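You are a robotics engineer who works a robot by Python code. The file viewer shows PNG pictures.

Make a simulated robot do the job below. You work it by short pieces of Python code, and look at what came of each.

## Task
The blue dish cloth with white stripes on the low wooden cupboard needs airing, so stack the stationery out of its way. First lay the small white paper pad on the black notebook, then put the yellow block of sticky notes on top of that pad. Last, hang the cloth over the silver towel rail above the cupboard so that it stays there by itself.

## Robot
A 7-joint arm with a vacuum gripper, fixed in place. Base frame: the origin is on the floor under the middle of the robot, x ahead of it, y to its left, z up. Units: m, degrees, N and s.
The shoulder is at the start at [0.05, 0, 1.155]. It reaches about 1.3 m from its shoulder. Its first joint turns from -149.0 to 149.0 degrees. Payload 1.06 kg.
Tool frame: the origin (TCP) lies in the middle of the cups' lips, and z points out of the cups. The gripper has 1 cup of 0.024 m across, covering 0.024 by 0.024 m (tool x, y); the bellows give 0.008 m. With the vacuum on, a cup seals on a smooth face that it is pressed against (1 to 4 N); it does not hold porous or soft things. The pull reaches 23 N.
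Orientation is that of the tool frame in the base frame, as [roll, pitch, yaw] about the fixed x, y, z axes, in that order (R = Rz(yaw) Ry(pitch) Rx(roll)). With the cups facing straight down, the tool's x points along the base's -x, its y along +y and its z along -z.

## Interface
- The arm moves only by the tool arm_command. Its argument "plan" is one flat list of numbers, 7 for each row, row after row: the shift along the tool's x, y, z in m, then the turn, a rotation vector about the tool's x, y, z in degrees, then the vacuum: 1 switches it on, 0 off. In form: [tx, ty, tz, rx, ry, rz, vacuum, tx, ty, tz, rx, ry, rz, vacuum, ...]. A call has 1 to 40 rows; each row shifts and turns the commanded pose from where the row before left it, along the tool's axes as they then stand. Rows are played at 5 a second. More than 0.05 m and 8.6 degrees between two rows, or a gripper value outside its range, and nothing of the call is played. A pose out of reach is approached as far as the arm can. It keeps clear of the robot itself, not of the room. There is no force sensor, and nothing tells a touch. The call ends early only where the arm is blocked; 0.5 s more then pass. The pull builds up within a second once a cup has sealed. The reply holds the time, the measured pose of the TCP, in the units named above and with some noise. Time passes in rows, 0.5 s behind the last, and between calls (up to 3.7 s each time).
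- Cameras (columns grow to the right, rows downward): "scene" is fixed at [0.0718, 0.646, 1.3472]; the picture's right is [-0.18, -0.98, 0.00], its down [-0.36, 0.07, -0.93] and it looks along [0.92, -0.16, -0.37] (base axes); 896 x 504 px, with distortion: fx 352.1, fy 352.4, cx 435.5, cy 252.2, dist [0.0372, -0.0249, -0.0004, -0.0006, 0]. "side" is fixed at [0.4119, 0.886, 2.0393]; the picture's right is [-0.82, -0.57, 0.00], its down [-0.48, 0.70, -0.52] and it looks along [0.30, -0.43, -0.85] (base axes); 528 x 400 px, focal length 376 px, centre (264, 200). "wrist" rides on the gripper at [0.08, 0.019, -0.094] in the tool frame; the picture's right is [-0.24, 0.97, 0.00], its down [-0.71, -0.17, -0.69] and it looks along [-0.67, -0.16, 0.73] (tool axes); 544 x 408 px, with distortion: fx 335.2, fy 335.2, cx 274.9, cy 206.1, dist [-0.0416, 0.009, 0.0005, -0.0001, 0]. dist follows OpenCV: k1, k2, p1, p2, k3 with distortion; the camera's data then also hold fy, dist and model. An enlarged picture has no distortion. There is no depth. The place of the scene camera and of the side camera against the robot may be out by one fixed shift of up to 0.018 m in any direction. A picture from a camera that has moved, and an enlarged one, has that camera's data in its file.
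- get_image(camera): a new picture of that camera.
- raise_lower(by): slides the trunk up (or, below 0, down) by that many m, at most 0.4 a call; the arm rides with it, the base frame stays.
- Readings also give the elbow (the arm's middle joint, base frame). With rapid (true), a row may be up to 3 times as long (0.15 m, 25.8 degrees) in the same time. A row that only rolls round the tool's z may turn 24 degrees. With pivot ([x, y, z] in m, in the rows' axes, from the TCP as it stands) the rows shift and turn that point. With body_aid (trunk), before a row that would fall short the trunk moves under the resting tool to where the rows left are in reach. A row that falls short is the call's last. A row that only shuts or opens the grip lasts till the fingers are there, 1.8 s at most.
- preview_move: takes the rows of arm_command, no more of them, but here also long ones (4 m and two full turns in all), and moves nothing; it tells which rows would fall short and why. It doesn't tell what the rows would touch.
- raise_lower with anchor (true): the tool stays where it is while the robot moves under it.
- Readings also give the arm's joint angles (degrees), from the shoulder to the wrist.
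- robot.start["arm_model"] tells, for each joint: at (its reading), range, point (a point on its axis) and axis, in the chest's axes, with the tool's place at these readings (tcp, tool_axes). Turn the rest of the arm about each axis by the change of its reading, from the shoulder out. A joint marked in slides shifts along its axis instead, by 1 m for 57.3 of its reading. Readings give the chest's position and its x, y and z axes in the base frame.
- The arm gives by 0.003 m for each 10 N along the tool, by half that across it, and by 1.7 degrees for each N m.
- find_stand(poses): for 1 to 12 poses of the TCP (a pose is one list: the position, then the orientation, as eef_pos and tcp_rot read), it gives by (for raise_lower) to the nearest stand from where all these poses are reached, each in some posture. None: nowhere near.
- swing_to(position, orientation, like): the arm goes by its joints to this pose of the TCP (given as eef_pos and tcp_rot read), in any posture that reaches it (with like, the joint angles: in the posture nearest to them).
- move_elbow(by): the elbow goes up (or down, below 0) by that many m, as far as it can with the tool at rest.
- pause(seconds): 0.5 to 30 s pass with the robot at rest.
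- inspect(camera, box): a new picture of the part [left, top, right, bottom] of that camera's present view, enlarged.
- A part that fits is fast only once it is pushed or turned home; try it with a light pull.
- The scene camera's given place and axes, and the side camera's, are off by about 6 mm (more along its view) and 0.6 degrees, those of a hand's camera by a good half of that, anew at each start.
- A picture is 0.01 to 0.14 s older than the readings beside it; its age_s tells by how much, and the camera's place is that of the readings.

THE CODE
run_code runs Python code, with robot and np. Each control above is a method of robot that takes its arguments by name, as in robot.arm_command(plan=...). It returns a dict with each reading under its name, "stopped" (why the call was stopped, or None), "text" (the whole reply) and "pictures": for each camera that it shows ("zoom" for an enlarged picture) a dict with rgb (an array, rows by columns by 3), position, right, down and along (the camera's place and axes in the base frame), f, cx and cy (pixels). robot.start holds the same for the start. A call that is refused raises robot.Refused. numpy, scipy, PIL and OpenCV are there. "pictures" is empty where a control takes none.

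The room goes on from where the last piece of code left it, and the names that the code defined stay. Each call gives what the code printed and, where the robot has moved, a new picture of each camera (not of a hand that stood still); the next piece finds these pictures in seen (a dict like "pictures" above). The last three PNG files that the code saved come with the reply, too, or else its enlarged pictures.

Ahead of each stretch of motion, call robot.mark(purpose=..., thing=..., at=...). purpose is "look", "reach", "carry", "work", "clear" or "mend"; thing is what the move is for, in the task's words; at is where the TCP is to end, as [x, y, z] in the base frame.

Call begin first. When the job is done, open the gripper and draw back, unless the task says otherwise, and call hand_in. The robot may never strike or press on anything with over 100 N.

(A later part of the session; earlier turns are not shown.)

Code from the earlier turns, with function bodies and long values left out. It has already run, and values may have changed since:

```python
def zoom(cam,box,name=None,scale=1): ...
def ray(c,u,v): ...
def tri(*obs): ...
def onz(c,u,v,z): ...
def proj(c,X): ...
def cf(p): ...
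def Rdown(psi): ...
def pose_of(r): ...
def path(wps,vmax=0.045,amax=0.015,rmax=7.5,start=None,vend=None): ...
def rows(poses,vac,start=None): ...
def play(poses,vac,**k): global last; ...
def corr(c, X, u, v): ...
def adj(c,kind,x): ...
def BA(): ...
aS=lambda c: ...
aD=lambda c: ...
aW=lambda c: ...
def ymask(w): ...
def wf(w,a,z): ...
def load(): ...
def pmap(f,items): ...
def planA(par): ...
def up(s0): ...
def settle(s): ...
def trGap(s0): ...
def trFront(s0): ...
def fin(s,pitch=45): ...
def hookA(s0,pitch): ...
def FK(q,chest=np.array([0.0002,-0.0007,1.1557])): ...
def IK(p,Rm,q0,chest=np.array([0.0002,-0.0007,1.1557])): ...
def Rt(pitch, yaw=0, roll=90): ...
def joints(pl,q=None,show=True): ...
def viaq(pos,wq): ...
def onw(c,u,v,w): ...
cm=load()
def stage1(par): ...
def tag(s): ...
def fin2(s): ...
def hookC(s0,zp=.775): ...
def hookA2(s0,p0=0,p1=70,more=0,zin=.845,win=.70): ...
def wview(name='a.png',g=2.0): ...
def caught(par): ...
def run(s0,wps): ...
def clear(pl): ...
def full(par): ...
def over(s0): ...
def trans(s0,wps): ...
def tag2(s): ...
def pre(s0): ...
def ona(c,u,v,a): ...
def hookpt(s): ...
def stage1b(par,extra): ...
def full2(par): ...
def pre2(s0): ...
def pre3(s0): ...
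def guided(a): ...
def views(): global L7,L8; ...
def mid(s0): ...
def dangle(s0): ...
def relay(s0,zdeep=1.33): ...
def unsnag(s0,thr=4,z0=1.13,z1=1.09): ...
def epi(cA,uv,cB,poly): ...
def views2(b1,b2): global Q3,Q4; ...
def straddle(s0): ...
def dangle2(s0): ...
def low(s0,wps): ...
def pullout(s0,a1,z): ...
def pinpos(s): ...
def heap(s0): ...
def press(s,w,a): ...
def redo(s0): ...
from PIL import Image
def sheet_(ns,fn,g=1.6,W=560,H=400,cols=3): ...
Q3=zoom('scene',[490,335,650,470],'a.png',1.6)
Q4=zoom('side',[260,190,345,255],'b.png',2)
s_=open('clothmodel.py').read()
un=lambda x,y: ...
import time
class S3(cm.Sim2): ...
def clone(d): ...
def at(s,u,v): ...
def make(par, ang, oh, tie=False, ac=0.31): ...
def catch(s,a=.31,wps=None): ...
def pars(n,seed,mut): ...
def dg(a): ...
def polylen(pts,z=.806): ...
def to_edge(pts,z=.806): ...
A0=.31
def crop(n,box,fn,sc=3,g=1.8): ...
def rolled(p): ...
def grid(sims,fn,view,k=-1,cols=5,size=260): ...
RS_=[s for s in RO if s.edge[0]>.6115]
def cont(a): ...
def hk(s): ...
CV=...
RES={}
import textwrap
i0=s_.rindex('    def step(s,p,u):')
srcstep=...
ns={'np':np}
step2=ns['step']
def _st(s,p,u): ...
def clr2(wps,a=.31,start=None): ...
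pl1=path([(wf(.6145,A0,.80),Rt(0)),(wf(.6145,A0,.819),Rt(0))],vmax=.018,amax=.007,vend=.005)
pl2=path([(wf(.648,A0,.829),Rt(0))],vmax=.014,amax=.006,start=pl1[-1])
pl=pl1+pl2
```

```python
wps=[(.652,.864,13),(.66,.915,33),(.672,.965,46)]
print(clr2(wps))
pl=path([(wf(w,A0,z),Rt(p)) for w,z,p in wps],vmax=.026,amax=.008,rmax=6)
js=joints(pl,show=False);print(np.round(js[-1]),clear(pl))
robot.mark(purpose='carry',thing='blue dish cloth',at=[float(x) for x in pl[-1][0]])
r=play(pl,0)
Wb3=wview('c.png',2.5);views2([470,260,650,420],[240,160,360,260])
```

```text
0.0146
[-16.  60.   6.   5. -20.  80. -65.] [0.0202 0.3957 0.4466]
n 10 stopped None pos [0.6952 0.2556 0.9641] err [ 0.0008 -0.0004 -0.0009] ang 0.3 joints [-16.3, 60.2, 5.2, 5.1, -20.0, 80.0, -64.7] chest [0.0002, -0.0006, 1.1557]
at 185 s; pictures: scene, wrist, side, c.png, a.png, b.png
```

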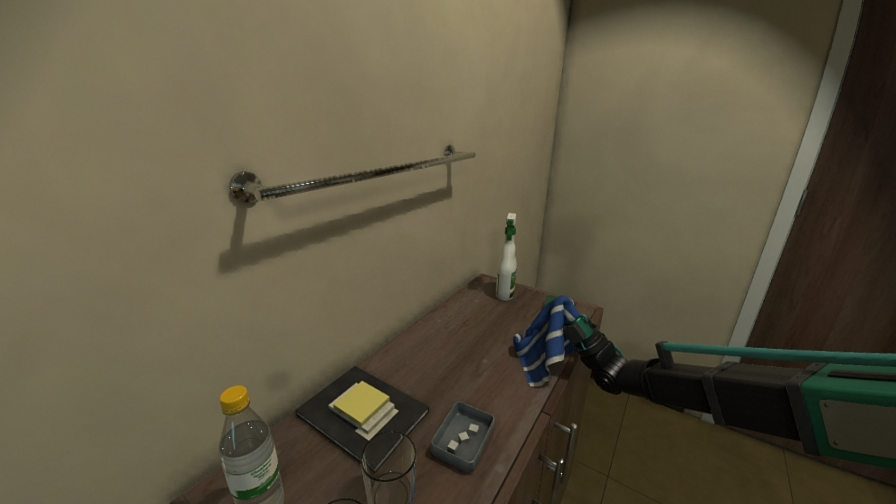

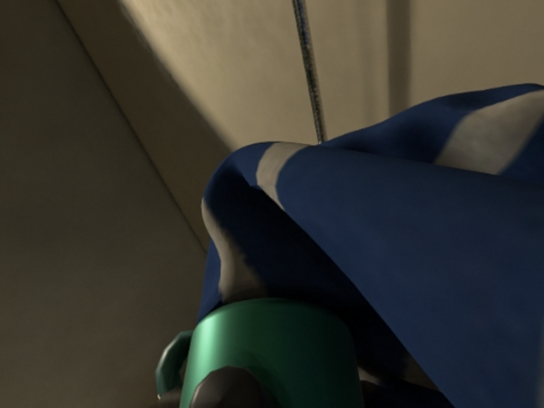

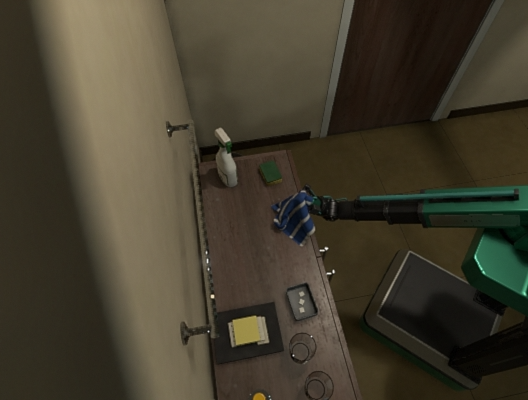

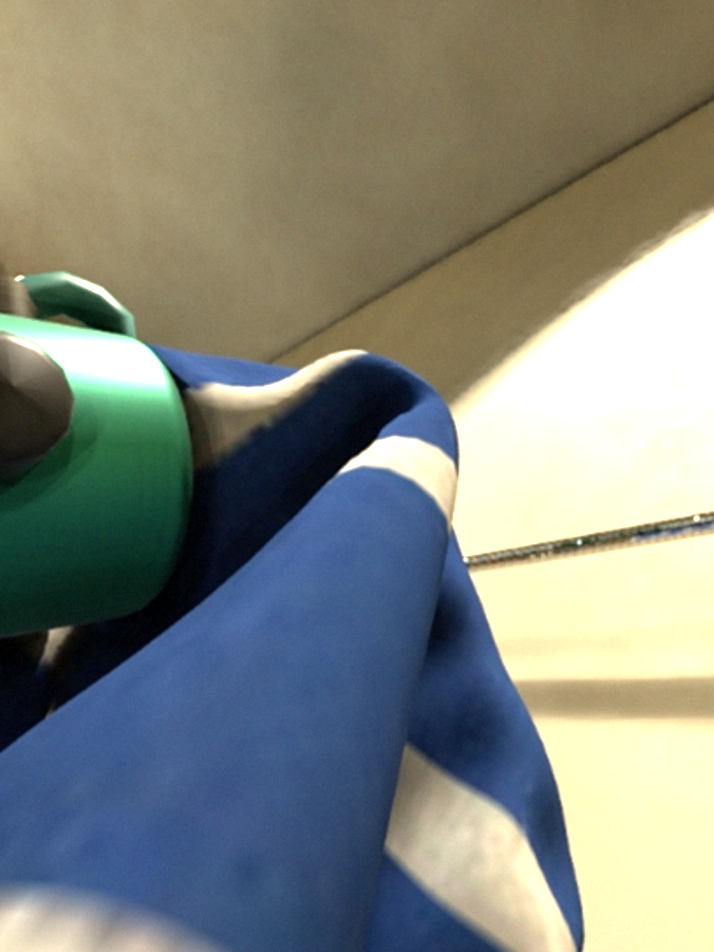

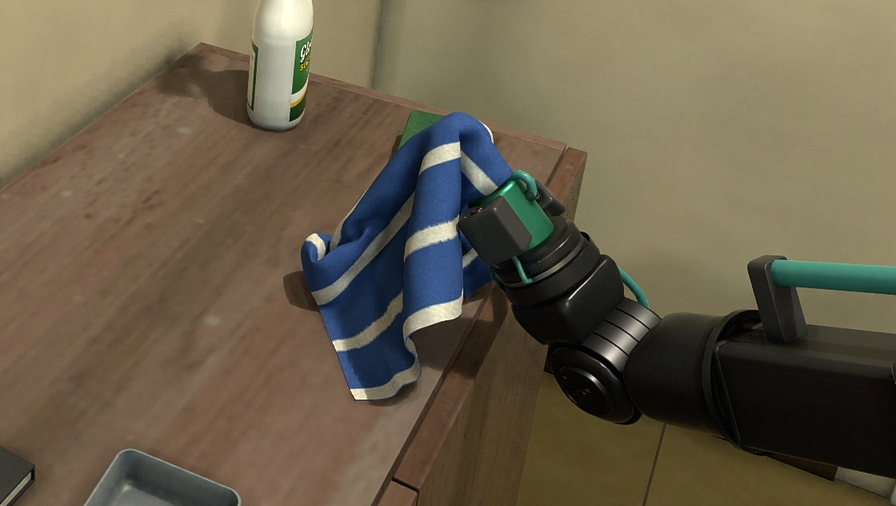

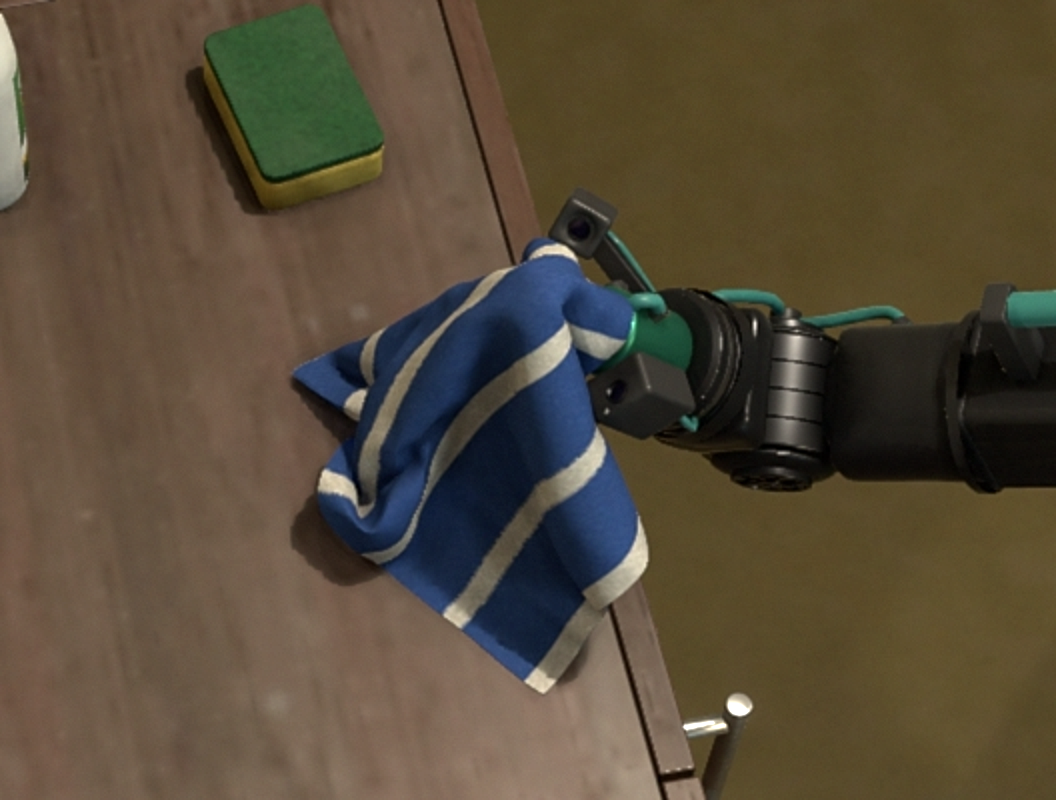

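```python
pl=path([(wf(.70,A0,1.025),Rt(55)),(wf(.75,.30,1.11),Rt(60)),(wf(.81,.265,1.28),Rt(60)),(wf(.84,.24,1.40),Rt(60))],vmax=.04,amax=.008,rmax=6)
js=joints(pl,show=False);print(np.round(js[-1]),clear(pl))
robot.mark(purpose='carry',thing='blue dish cloth',at=[float(x) for x in pl[-1][0]])
r=play(pl,0)
Wb3=wview('c.png',2.5);views2([380,70,600,260],[170,90,320,240])
```

```text
[-29.  96.   8.   7. -10.  55. -70.] [0.0292 0.216  0.1531]
n 16 stopped None pos [0.7667 0.4246 1.4007] err [0.003  0.0003 0.0007] ang 0.22 joints [-28.8, 96.1, 7.5, 7.4, -9.9, 55.3, -70.0] chest [0.0001, -0.0006, 1.1557]
at 190 s; pictures: scene, wrist, side, c.png, a.png, b.png
```

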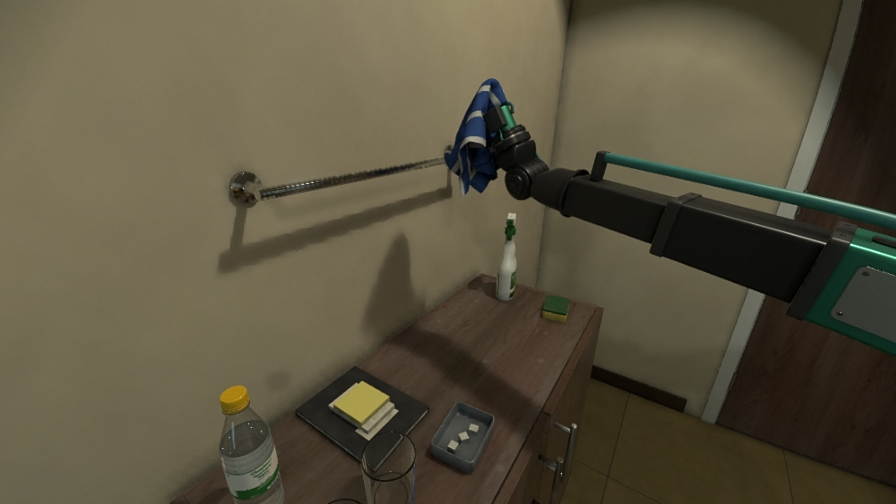

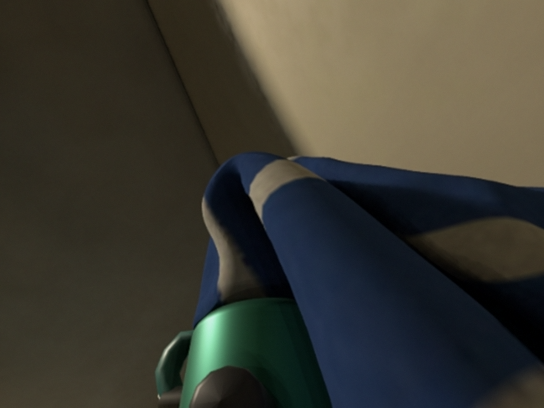

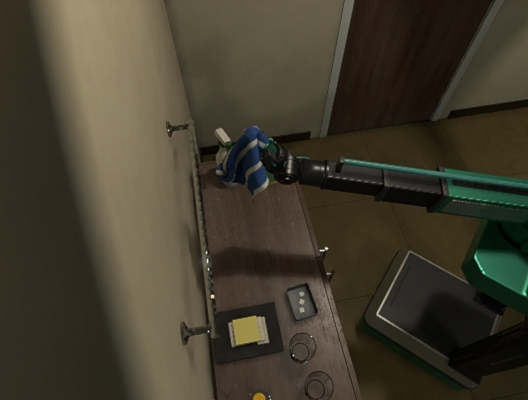

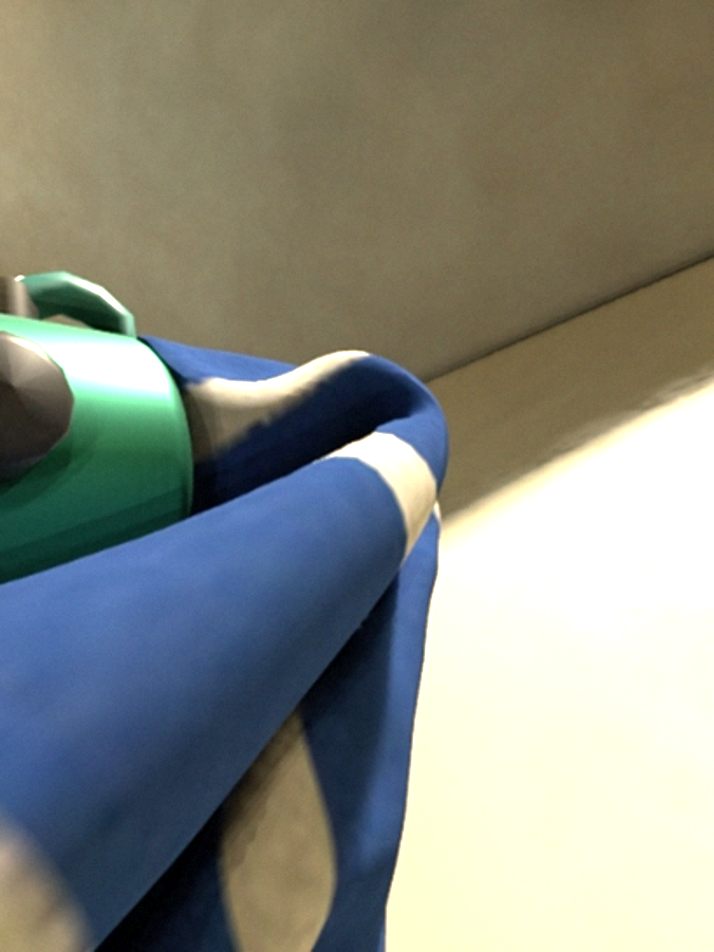

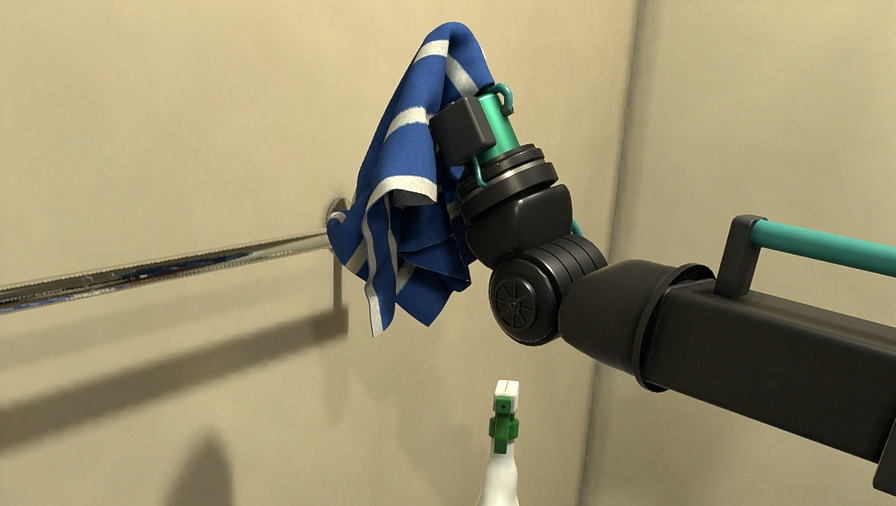

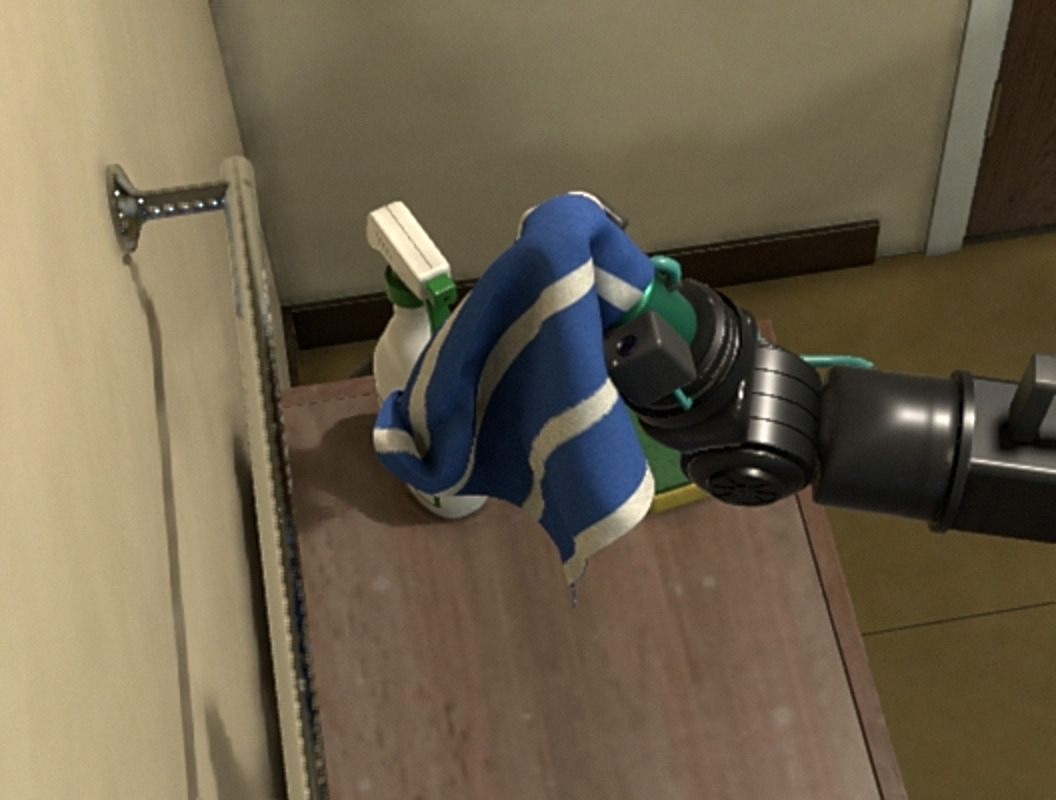

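```python
Z1_=zoom('scene',[420,125,530,200],'a.png',1.7);Image.open('a.png').point(lambda v:min(255,int(255*(v/150)**.8))).save('a.png')
Z3_=zoom('scene',[440,72,540,140],'c.png',1.6);Image.open('c.png').point(lambda v:min(255,int(255*(v/150)**.8))).save('c.png')
Z2_=zoom('side',[205,120,305,205],'b.png',2.4);Image.open('b.png').point(lambda v:min(255,int(255*(v/150)**.8))).save('b.png')
cD=aD(Q4);cS=aS(Q3)
for nm,s,d in [('rearL corner',(374,337),(574,607)),('st4 rear end',(336,214),(378,440)),('white bulge',(436,192),(652,487)),('st2 bulge',(428,112),(610,392)),('st3 bulge',(447,45),(590,272)),('top',(452,22),(575,200))]:
    X,e=tri((cS,*s),(cD,d[0]/2,d[1]/2));print(nm,np.round(cf(X),3),np.round(e,4))
```

```text
rearL corner [0.846 0.172 1.198] [0.0002 0.0002]
st4 rear end [0.926 0.238 1.273] [0.0026 0.0026]
white bulge [0.805 0.17  1.299] [0.004 0.004]
st2 bulge [0.822 0.188 1.349] [0.0024 0.0024]
st3 bulge [0.825 0.219 1.391] [0.001 0.001]
top [0.83  0.242 1.409] [0.0028 0.0028]
at 190 s; pictures: a.png, c.png, b.png
```

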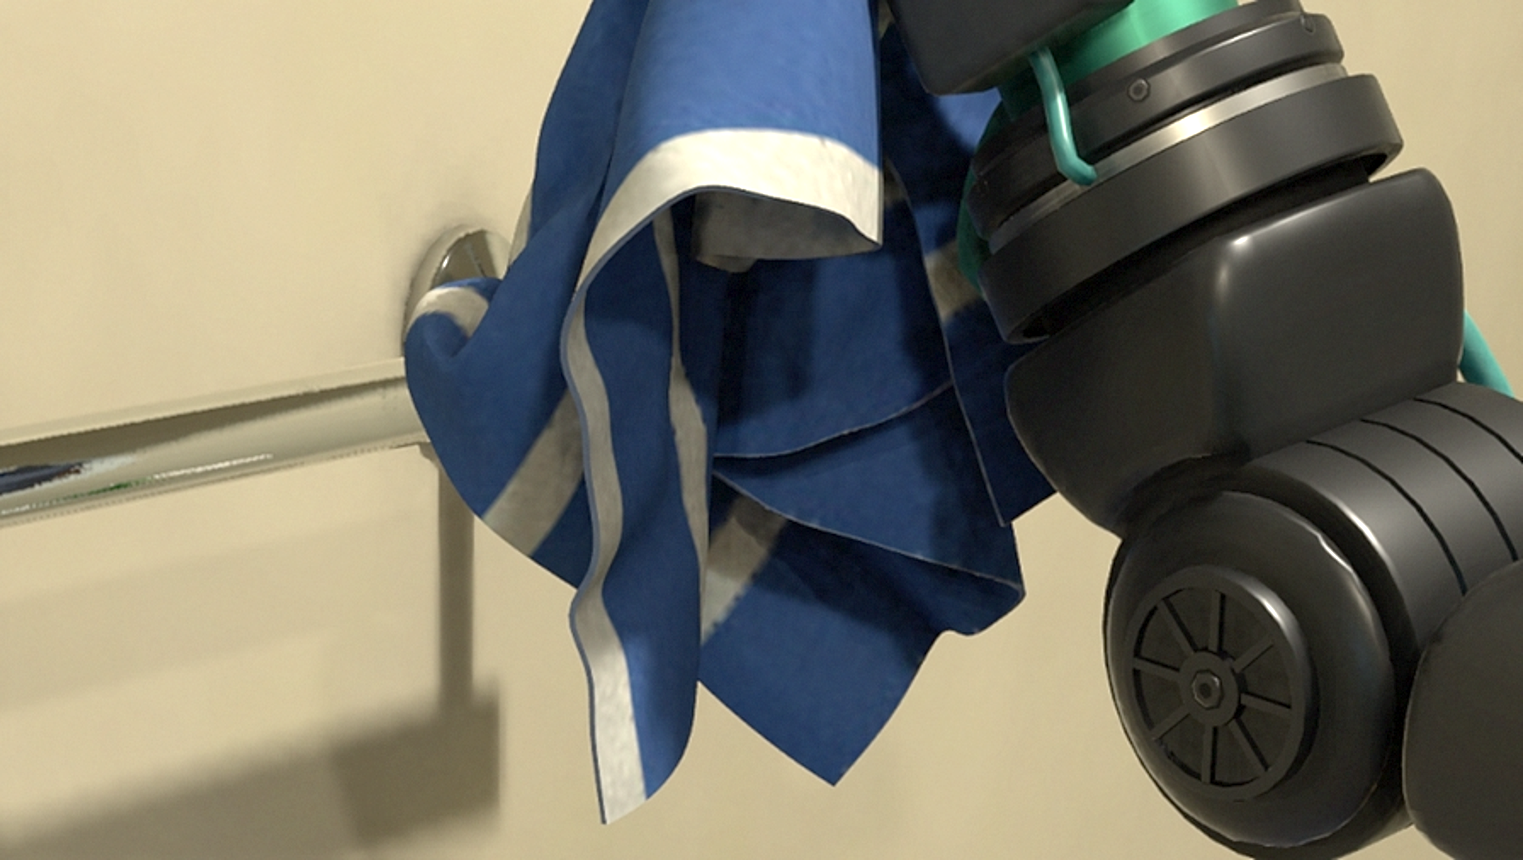

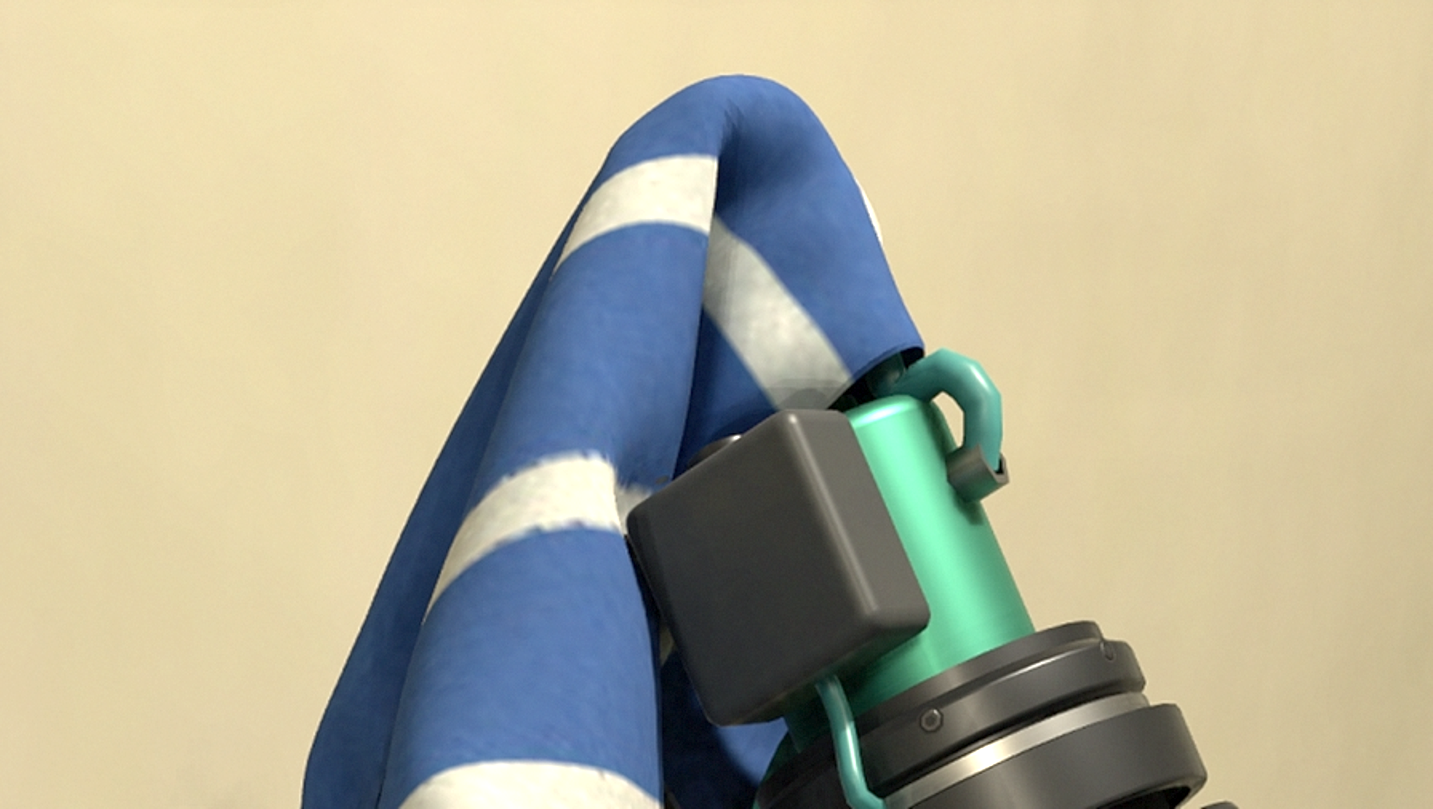

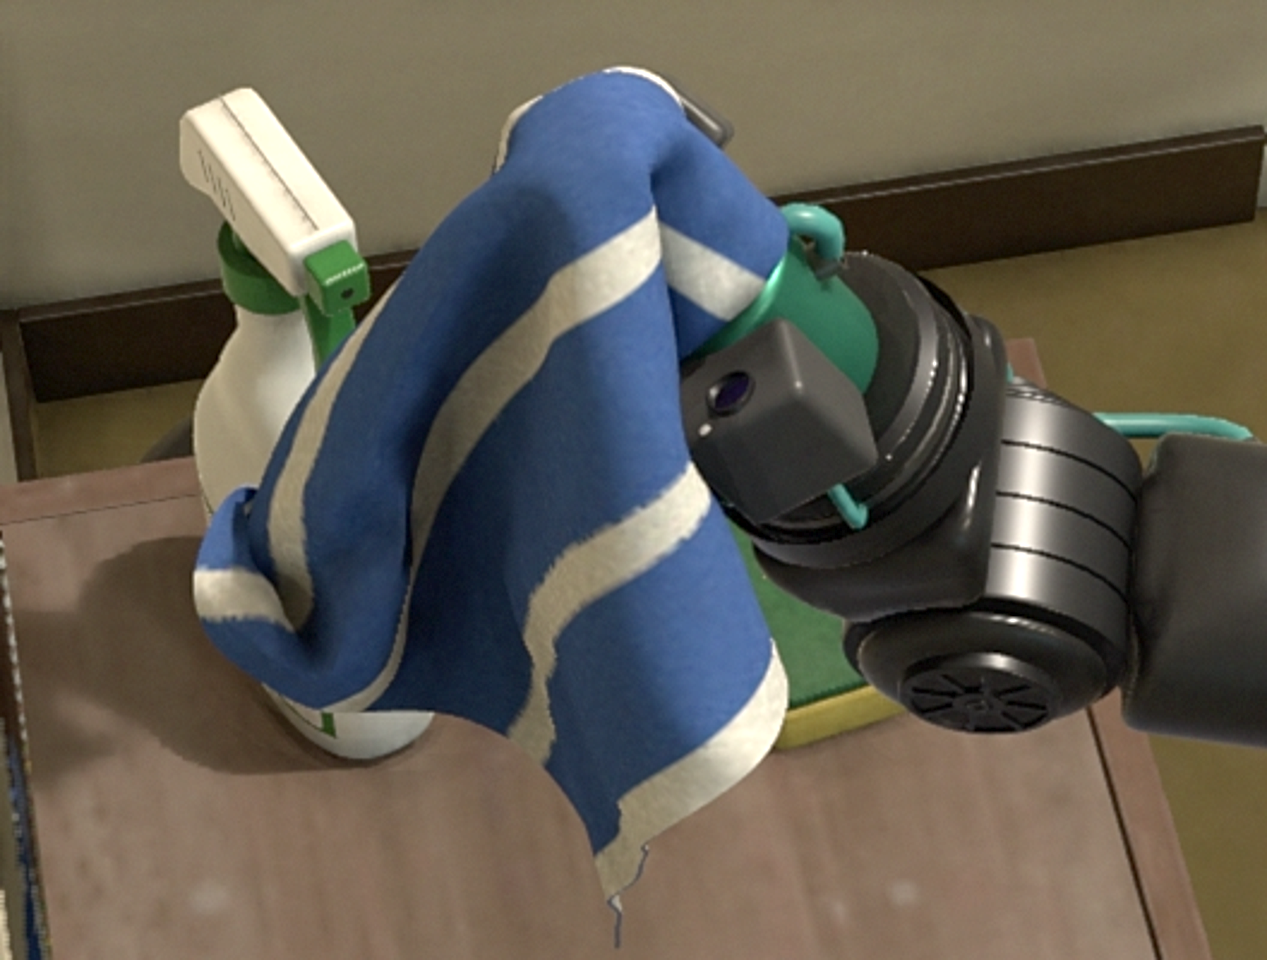

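```python
c1=aS(Z1_)
for nm,uv,aa in [('rearL',(605,822),(.172,)),('rearR',(835,785),(.25,.28,.31)),('frontR',(1003,525),(.27,.30,.33)),('pleat R',(1023,595),(.27,.30,.33)),('pleat apex',(715,462),(.25,.28)),('white fold',(880,247),(.175,.19)),('frontL',(700,258),(.2,.22,.24)),('st3 rear',(505,535),(.2,.215,.23)),('st4 curl',(430,300),(.238,))]:
    print(nm,[np.round(ona(c1,uv[0]/1.7,uv[1]/1.7,a),3).tolist() for a in aa])
REAL=[(.6145,.819,0),(.648,.829,0),(.652,.864,13),(.66,.915,33),(.672,.965,46),(.70,1.025,55),(.75,1.11,60)]
def upto(s0):
    s=cont((s0,REAL));s.snaps=[];s.move((.81,.265,1.28),v=.2,snap=False);s.move((.84,.24,1.40),v=.2,snap=False);s.move(s.p,T=1.0);return s
rg=np.random.default_rng(7)
PP2=[dict(N=int(rg.integers(11,14)),lb=rg.uniform(.014,.019),mu=rg.uniform(.45,.65),mut=rg.uniform(.6,1.2),mur=.3,seed=200+i,selfc=True,ke=4e5,cam=bool(i%2)) for i in range(22)]
t=time.time();RO2=[s for s in pmap(rolled,PP2) if s.edge[0]>.610];UP=pmap(upto,RS_+RO2);print(time.time()-t)
print([hk(s) for s in UP])
```

```text
rearL [[0.848, 0.172, 1.199]]
rearR [[0.845, 0.25, 1.191], [0.861, 0.28, 1.184], [0.876, 0.31, 1.177]]
frontR [[0.824, 0.27, 1.238], [0.838, 0.3, 1.233], [0.852, 0.33, 1.228]]
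pleat R [[0.819, 0.27, 1.226], [0.833, 0.3, 1.22], [0.847, 0.33, 1.215]]
pleat apex [[0.873, 0.25, 1.247], [0.89, 0.28, 1.243]]
white fold [[0.803, 0.175, 1.294], [0.811, 0.19, 1.293]]
frontL [[0.849, 0.2, 1.288], [0.861, 0.22, 1.286], [0.872, 0.24, 1.284]]
st3 rear [[0.886, 0.2, 1.239], [0.896, 0.215, 1.236], [0.905, 0.23, 1.234]]
st4 curl [[0.927, 0.238, 1.273]]
229.5142526626587
['11,14', '8,14', '10,12', '11,14', '11,14', '5,14', '10,14', '10,14', 'FELL', '6,12', '5,15', '10,14', '9,15', 'FELL', '10,14', '7,16', '9,12', 'FELL', '7,12', '7,15', '10,14', '8,11', '10,14', 'FELL', '11,15', '8,17', '12,13', '6,16', '8,14', 'FELL', '9,14', '7,14', '5,14', '6,16', '10,13', '9,13']
at 190 s; pictures: none, as the robot has not moved
```

```python
def hku(s):
    h=hk(s);return int(h.split(',')[0]) if ',' in h else -1
UD=[s for s in UP if hku(s)>=9];print(len(UD))
for s in UD:
    N=s.N;print(hk(s),'FL',np.round(s.X[0],2),'FR',np.round(s.X[N-1],2),'RL',np.round(s.X[N*(N-1)],2),'RR',np.round(s.X[-1],2),'Rmid',np.round(at(s,.3,.155)@s.X,2))
grid(UD,'a.png',(.45,.88,-.07),cols=6,size=240);grid(UD,'b.png',(-.1,.62,-.78),cols=6,size=240)
```

```text
17
11,14 FL [0.82 0.22 1.28] FR [0.8  0.29 1.25] RL [0.89 0.21 1.19] RR [0.92 0.29 1.17] Rmid [0.81 0.22 1.23]
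10,12 FL [0.83 0.18 1.3 ] FR [0.83 0.26 1.24] RL [0.86 0.18 1.18] RR [0.91 0.26 1.16] Rmid [0.82 0.29 1.21]
11,14 FL [0.84 0.24 1.28] FR [0.83 0.25 1.26] RL [0.82 0.15 1.18] RR [0.86 0.28 1.16] Rmid [0.92 0.24 1.23]
11,14 FL [0.82 0.22 1.27] FR [0.8  0.27 1.25] RL [0.87 0.17 1.18] RR [0.91 0.27 1.17] Rmid [0.8  0.27 1.22]
10,14 FL [0.82 0.2  1.28] FR [0.82 0.3  1.25] RL [0.89 0.2  1.17] RR [0.91 0.24 1.15] Rmid [0.81 0.26 1.21]
10,14 FL [0.82 0.22 1.28] FR [0.83 0.27 1.25] RL [0.83 0.16 1.18] RR [0.82 0.24 1.16] Rmid [0.91 0.26 1.22]
10,14 FL [0.82 0.22 1.28] FR [0.83 0.28 1.26] RL [0.87 0.18 1.17] RR [0.91 0.23 1.17] Rmid [0.79 0.27 1.23]
9,15 FL [0.83 0.19 1.27] FR [0.84 0.3  1.29] RL [0.88 0.2  1.15] RR [0.89 0.28 1.16] Rmid [0.81 0.24 1.21]
10,14 FL [0.83 0.25 1.28] FR [0.82 0.26 1.26] RL [0.82 0.17 1.17] RR [0.85 0.29 1.16] Rmid [0.92 0.25 1.22]
9,12 FL [0.8 0.2 1.3] FR [0.82 0.26 1.24] RL [0.88 0.2  1.2 ] RR [0.89 0.3  1.15] Rmid [0.83 0.23 1.22]
10,14 FL [0.82 0.22 1.27] FR [0.84 0.24 1.27] RL [0.84 0.15 1.17] RR [0.86 0.3  1.16] Rmid [0.92 0.26 1.22]
10,14 FL [0.85 0.24 1.28] FR [0.8  0.28 1.26] RL [0.8  0.16 1.19] RR [0.86 0.27 1.16] Rmid [0.93 0.22 1.22]
11,15 FL [0.85 0.23 1.27] FR [0.83 0.26 1.26] RL [0.87 0.16 1.18] RR [0.91 0.33 1.19] Rmid [0.91 0.22 1.25]
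12,13 FL [0.84 0.23 1.3 ] FR [0.82 0.25 1.24] RL [0.82 0.16 1.21] RR [0.9  0.31 1.17] Rmid [0.86 0.23 1.23]
9,14 FL [0.83 0.24 1.29] FR [0.8  0.3  1.26] RL [0.89 0.21 1.19] RR [0.92 0.28 1.17] Rmid [0.81 0.22 1.23]
10,13 FL [0.82 0.19 1.29] FR [0.82 0.26 1.23] RL [0.85 0.14 1.21] RR [0.93 0.31 1.19] Rmid [0.84 0.23 1.23]
9,13 FL [0.83 0.19 1.28] FR [0.82 0.24 1.25] RL [0.85 0.21 1.16] RR [0.85 0.24 1.15] Rmid [0.91 0.32 1.22]
at 190 s; pictures: a.png, b.png
```

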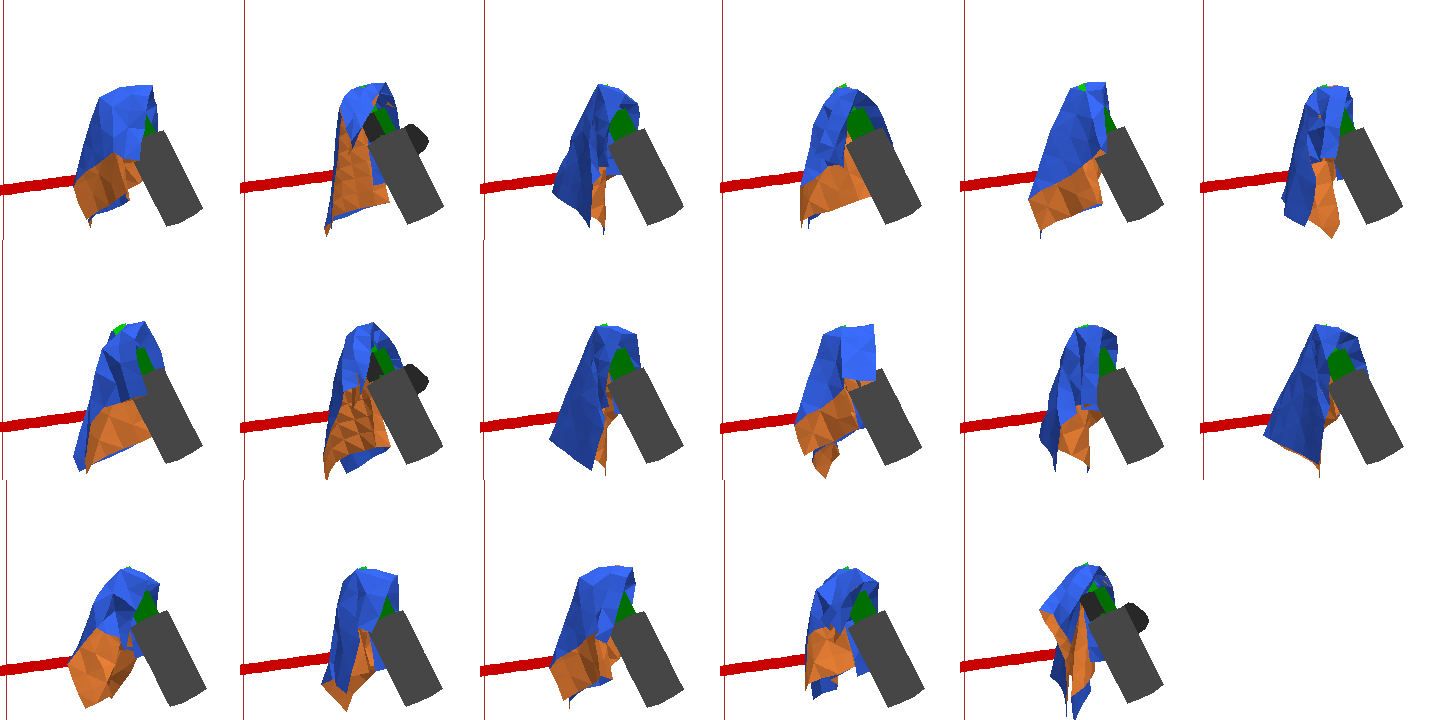

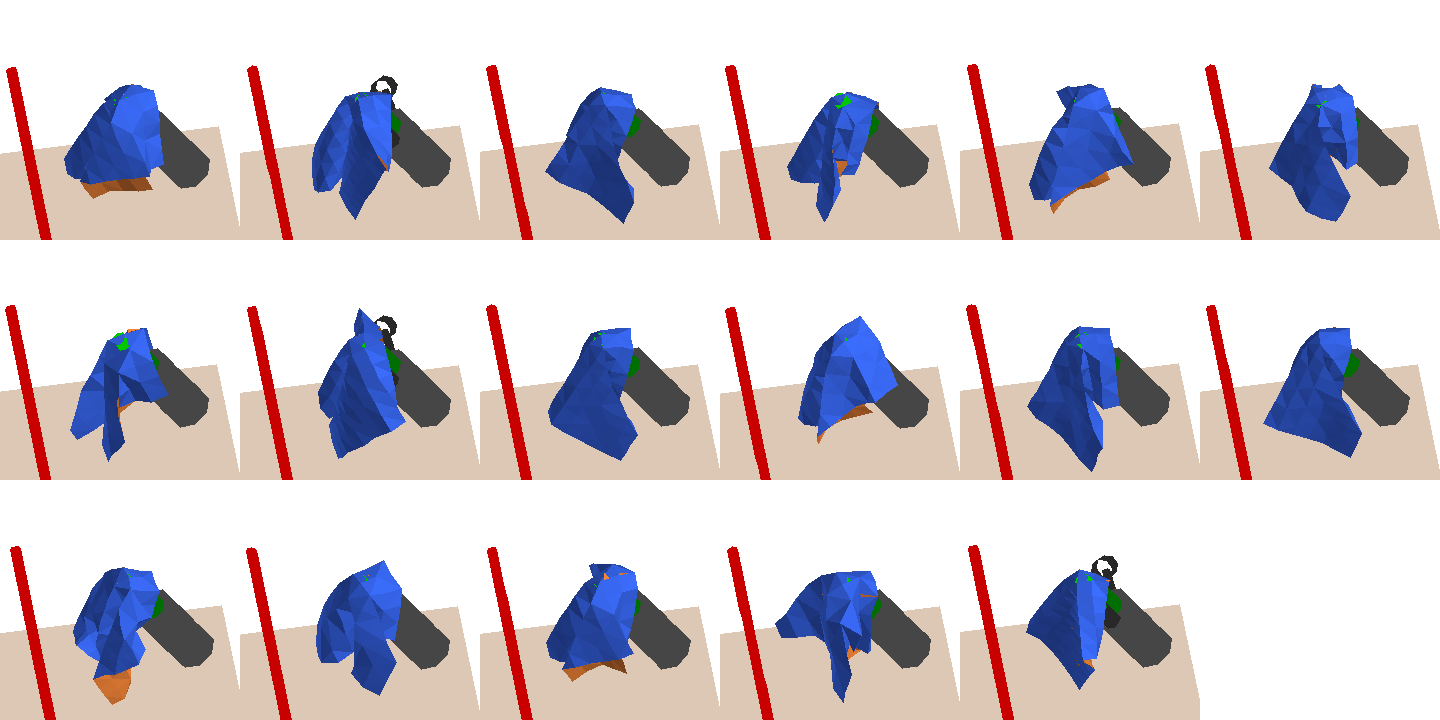

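```python
def guide(s0,T,dur=1.0,k=3000,p1=None,u1=None,lim=150,settle=.8):
    s=clone(s0);s.snaps=[];Rm=np.array([at(s,*uv) for uv in T]);P1=np.array(list(T.values()));P0=Rm@s.X;n=int(dur/s.dt);p0=s.p.copy();u0=s.u.copy()
    p1=p0 if p1 is None else np.array(p1);u1=u0 if u1 is None else u1
    for i in range(int(n*1.3)):
        f=min((i+1)/n,1);f=f*f*(3-2*f);uu=u0+(u1-u0)*f
        s.V+=s.dt*Rm.T@np.clip(k*(P0+(P1-P0)*f-Rm@s.X)-60*(Rm@s.V),-lim,lim);s.step(p0+(p1-p0)*f,uu/np.linalg.norm(uu))
    s.move(s.p,T=settle);s.dev=np.linalg.norm(Rm@s.X-P1,axis=1);return s
TG={(0,0):(.855,.21,1.287),(0,.3):(.835,.29,1.24),(.3,0):(.846,.172,1.19),(.3,.3):(.86,.28,1.175),(.3,.155):(.925,.238,1.245),(.09,0):(.805,.175,1.294),(.3,.24):(.87,.24,1.2)}
t=time.time();G1=pmap(lambda s:guide(s,TG),UD);print(time.time()-t)
for s in G1:print(hk(s),np.round(s.dev*100))
grid(G1,'a.png',(.45,.88,-.07),cols=6,size=240)
```

```text
36.87893056869507
11,14 [ 4.  3.  6.  6. 12.  1.  1.]
9,12 [ 7.  5.  3.  7. 12.  8.  3.]
11,14 [3. 4. 1. 2. 3. 5. 1.]
11,14 [ 4.  4.  2.  5. 10.  3.  1.]
10,14 [ 4.  2.  5.  6. 12.  3.  2.]
10,14 [3. 2. 2. 6. 3. 1. 1.]
10,14 [ 3.  3.  3.  7. 13.  2.  1.]
9,15 [ 4.  4.  5.  3. 12.  5.  6.]
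10,14 [3. 4. 2. 4. 4. 4. 2.]
11,12 [ 5.  3.  4.  5. 10.  4.  3.]
10,14 [4. 4. 3. 2. 3. 1. 2.]
9,14 [2. 6. 2. 6. 5. 3. 2.]
11,15 [3. 3. 3. 6. 3. 2. 5.]
12,13 [3. 4. 4. 4. 7. 3. 4.]
9,14 [ 3.  4.  6.  6. 12.  1.  1.]
8,13 [3. 4. 3. 7. 4. 3. 5.]
9,13 [5. 3. 7. 6. 5. 6. 5.]
at 190 s; pictures: a.png
```

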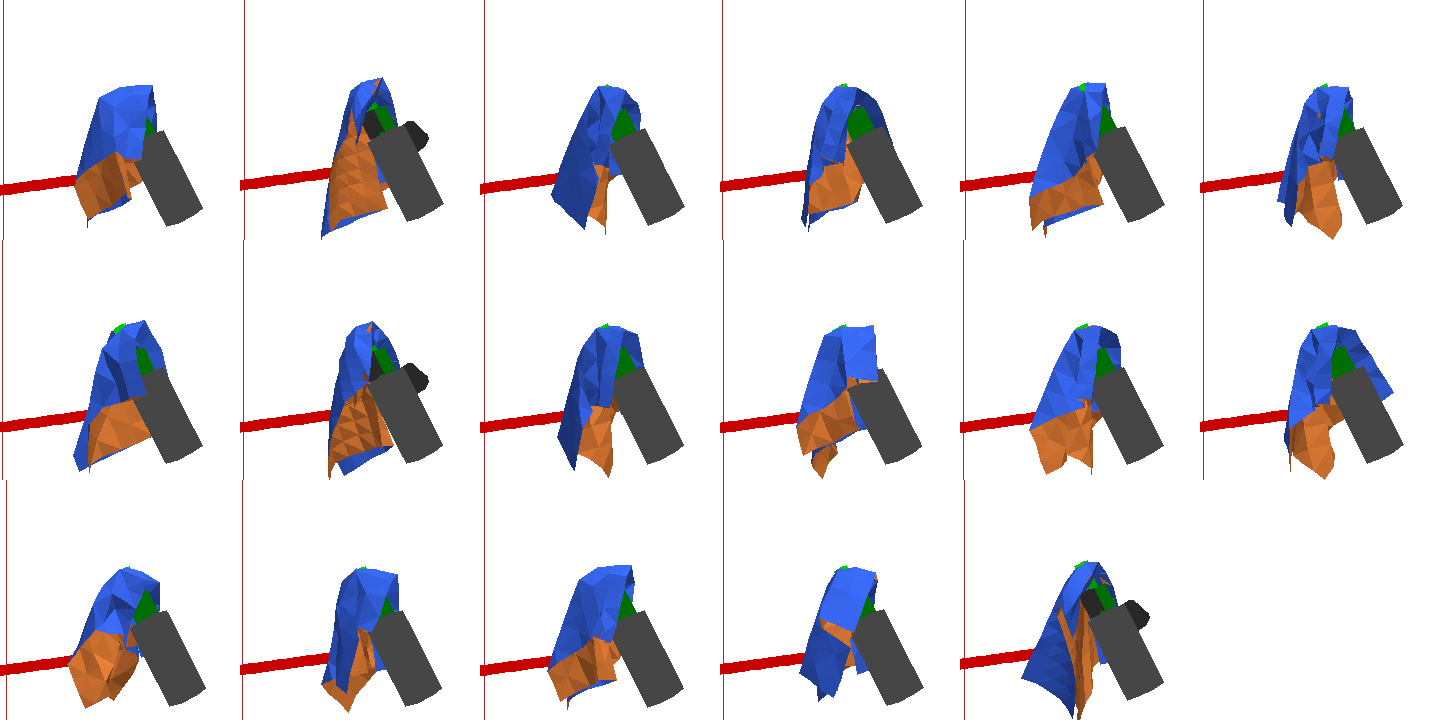

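```python
GS=[G1[i] for i in (2,5,8,10,11,12,15,13,0,4)]
AR=.23
def go(s0,wps,v=.1,end=.5,keep=False):
    s=clone(s0);s.snaps=s.snaps if keep else []
    for q in wps:
        w,z,p=q[:3];s.move((w,q[3] if len(q)>3 else AR,z),cm.U(p),v=v)
    if end:s.move(s.p,T=end,snap=False);s.snaps[-1]=(s.X.copy(),s.p.copy(),s.u.copy(),s.roll)
    return s
def corners(s):
    N=s.N;return ' '.join('%s(%.3f,%.3f)'%(n,x[0],x[2]) for n,x in (('FL',s.X[0]),('FR',s.X[N-1]),('RL',s.X[N*(N-1)]),('RR',s.X[-1]),('Rm',at(s,.3,.155)@s.X)))
t=time.time()
OV=pmap(lambda s:go(s,[(.87,1.485,60),(.96,1.50,60)],v=.15,end=.3),GS)
AP={}
for w,p in ((1.0,60),(1.02,60),(1.025,42)):
    AP[w,p]=pmap(lambda s:go(s,[(w,1.50,p)],v=.08),OV);print(w,p)
    for s in AP[w,p]:print('  ',hk(s),corners(s))
print(time.time()-t)
```

```text
1.0 60
   11,14 FL(0.991,1.374) FR(0.984,1.359) RL(1.002,1.280) RR(1.007,1.263) Rm(1.041,1.321)
   10,14 FL(0.988,1.385) FR(0.983,1.350) RL(1.027,1.282) RR(0.961,1.261) Rm(1.048,1.308)
   10,14 FL(0.987,1.371) FR(0.970,1.359) RL(1.016,1.275) RR(0.977,1.261) Rm(1.041,1.319)
   9,15 FL(0.961,1.378) FR(0.971,1.360) RL(1.007,1.248) RR(1.023,1.253) Rm(1.042,1.291)
   6,13 FL(0.981,1.377) FR(0.923,1.363) RL(1.041,1.238) RR(1.007,1.235) Rm(1.042,1.284)
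   11,15 FL(0.990,1.375) FR(0.982,1.358) RL(1.046,1.281) RR(1.048,1.286) Rm(1.037,1.339)
   8,13 FL(0.982,1.388) FR(0.974,1.331) RL(0.972,1.295) RR(1.041,1.277) Rm(1.043,1.325)
   12,13 FL(0.993,1.403) FR(0.978,1.337) RL(0.981,1.306) RR(1.048,1.266) Rm(1.012,1.328)
   11,14 FL(0.978,1.384) FR(0.967,1.355) RL(1.027,1.291) RR(1.047,1.268) Rm(0.970,1.329)
   8,14 FL(0.973,1.377) FR(0.990,1.350) RL(1.025,1.260) RR(1.048,1.240) Rm(0.968,1.299)
1.02 60
   11,14 FL(0.996,1.379) FR(0.996,1.360) RL(1.022,1.286) RR(1.012,1.265) Rm(1.034,1.318)
   10,14 FL(1.005,1.386) FR(0.995,1.347) RL(1.041,1.288) RR(0.991,1.259) Rm(1.043,1.306)
   10,14 FL(1.007,1.371) FR(0.990,1.359) RL(1.040,1.279) RR(0.991,1.264) Rm(1.033,1.317)
   9,15 FL(0.980,1.379) FR(0.991,1.360) RL(1.021,1.248) RR(1.033,1.252) Rm(1.041,1.288)
   6,14 FL(1.001,1.376) FR(0.944,1.364) RL(1.047,1.245) RR(1.018,1.231) Rm(1.040,1.285)
   11,15 FL(1.023,1.372) FR(1.000,1.359) RL(1.046,1.289) RR(1.044,1.291) Rm(1.021,1.311)
   8,13 FL(1.001,1.387) FR(0.992,1.331) RL(1.007,1.295) RR(1.035,1.277) Rm(1.038,1.322)
   12,13 FL(1.008,1.402) FR(1.002,1.336) RL(0.989,1.308) RR(1.042,1.265) Rm(1.022,1.325)
   11,14 FL(1.000,1.384) FR(0.989,1.355) RL(1.033,1.292) RR(1.043,1.266) Rm(0.998,1.330)
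   9,14 FL(0.991,1.377) FR(1.000,1.350) RL(1.040,1.260) RR(1.041,1.238) Rm(0.977,1.304)
1.025 42
   10,14 FL(0.987,1.380) FR(0.987,1.365) RL(1.010,1.278) RR(1.007,1.262) Rm(1.033,1.312)
   10,14 FL(0.984,1.393) FR(0.966,1.361) RL(1.042,1.279) RR(0.976,1.262) Rm(1.047,1.302)
   10,14 FL(0.981,1.380) FR(0.958,1.373) RL(1.028,1.274) RR(0.996,1.260) Rm(1.032,1.311)
   9,15 FL(0.960,1.390) FR(0.966,1.372) RL(1.017,1.257) RR(1.019,1.257) Rm(1.039,1.297)
   6,13 FL(0.985,1.389) FR(0.982,1.347) RL(1.004,1.219) RR(1.006,1.212) Rm(1.043,1.261)
   11,15 FL(0.987,1.379) FR(0.980,1.366) RL(1.019,1.277) RR(1.048,1.275) Rm(1.034,1.335)
   12,13 FL(0.964,1.394) FR(0.972,1.337) RL(1.006,1.299) RR(1.046,1.268) Rm(1.034,1.321)
   12,12 FL(1.001,1.407) FR(0.978,1.342) RL(1.002,1.309) RR(1.047,1.261) Rm(1.015,1.327)
   11,14 FL(0.983,1.389) FR(0.974,1.363) RL(1.015,1.291) RR(1.047,1.263) Rm(0.974,1.333)
   8,14 FL(0.986,1.380) FR(1.004,1.354) RL(1.038,1.260) RR(1.035,1.237) Rm(0.974,1.304)
52.67760419845581
at 190 s; pictures: none, as the robot has not moved
```

```python
def split(s):
    P=s.Ss@s.X;b=(s.X[:,0]>.982);near=np.hypot(P[:,0]-.982,P[:,2]-1.2435)<.02
    return int(100*b.mean()),(int(100*np.ptp(P[near,1])) if near.any() else 0)
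def fin_(s):
    X=s.X
    if X[:,2].min()<.9:return 'FELL'+('b' if X[:,0].mean()>.975 else 'f')
    if s.tool(s.Ss@X)[0].min()<.004:return 'TOOL'
    b,sp=split(s);bb=X[:,0]>.982
    return '%d%%b w%d'%(b,sp)
DN=pmap(lambda s:go(s,[(1.02,1.43,60)],v=.08),AP[1.02,60])
LAY={'L1':[(.975,1.39,60),(.955,1.34,58),(.943,1.29,50)],
     'L2':[(.975,1.355,60),(.94,1.29,58)],
     'L3':[(1.01,1.365,42),(.975,1.31,35),(.95,1.28,35)]}
t=time.time();LR={}
for k,v in LAY.items():
    LR[k]=pmap(lambda s:go(s,v),DN);print(k,[split(s) for s in LR[k]])
    print('   ',[''.join('b' if s.X[i,0]>.982 else 'f' for i in (0,s.N-1,s.N*(s.N-1),-1)) for s in LR[k]])
print(time.time()-t)
grid(LR['L1']+LR['L2']+LR['L3'],'a.png',(.75,.55,-.35),cols=10,size=170)
REL={'R1':[(.943,1.245,35),(.955,1.205,30),(.99,1.17,30),(1.0,1.11,30),(1.0,1.05,25),(.87,1.02,25)],
     'R2':[(.92,1.255,45),(.925,1.20,35),(.975,1.16,30),(1.0,1.11,30),(1.0,1.05,25),(.87,1.02,25)]}
FR={}
for k in LAY:
    for j,v in REL.items():
        FR[k,j]=pmap(lambda s:go(s,v,end=1.2),LR[k]);print(k,j,[fin_(s) for s in FR[k,j]])
print(time.time()-t)
```

```text
L1 [(50, 21), (58, 25), (53, 21), (53, 27), (62, 26), (52, 20), (45, 18), (43, 21), (49, 17), (58, 26)]
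    ['ffbb', 'ffbb', 'bfbb', 'ffbb', 'ffbb', 'ffbb', 'ffbb', 'ffbb', 'ffbb', 'ffbf']
L2 [(52, 19), (50, 19), (49, 21), (53, 22), (66, 26), (51, 20), (54, 17), (47, 22), (56, 21), (66, 19)]
    ['ffbb', 'ffbb', 'ffbb', 'ffbb', 'ffbb', 'fbbb', 'fbbb', 'fbbb', 'bfbb', 'fbbf']
L3 [(63, 17), (62, 22), (71, 18), (55, 26), (68, 25), (56, 20), (62, 14), (49, 16), (98, 0), (75, 22)]
    ['ffbb', 'ffbb', 'ffbb', 'ffbb', 'ffbf', 'ffbb', 'ffbb', 'ffbb', 'bbbb', 'bbbb']
64.3728256225586
L1 R1 ['45%b w20', 'FELLb', '47%b w20', '55%b w27', 'FELLb', '46%b w20', 'FELLf', '54%b w24', 'FELLf', 'FELLf']
L1 R2 ['48%b w20', 'FELLf', '46%b w19', '45%b w27', 'FELLb', '46%b w19', 'FELLf', '46%b w24', 'FELLf', 'FELLf']
L2 R1 ['50%b w18', '52%b w18', '46%b w19', '56%b w23', '63%b w26', '46%b w20', 'FELLf', 'FELLf', 'FELLb', 'FELLf']
L2 R2 ['50%b w18', '48%b w18', '46%b w20', '49%b w23', '59%b w27', '46%b w19', '54%b w21', 'FELLf', '45%b w24', 'FELLf']
L3 R1 ['FELLb', 'FELLf', 'FELLf', '58%b w27', 'FELLb', '57%b w20', 'FELLf', '49%b w16', 'FELLf', 'FELLf']
L3 R2 ['FELLb', 'FELLf', 'FELLf', 'FELLf', 'FELLf', '47%b w19', 'FELLf', 'FELLf', 'FELLf', 'FELLb']
327.700227022171
at 190 s; pictures: a.png
```

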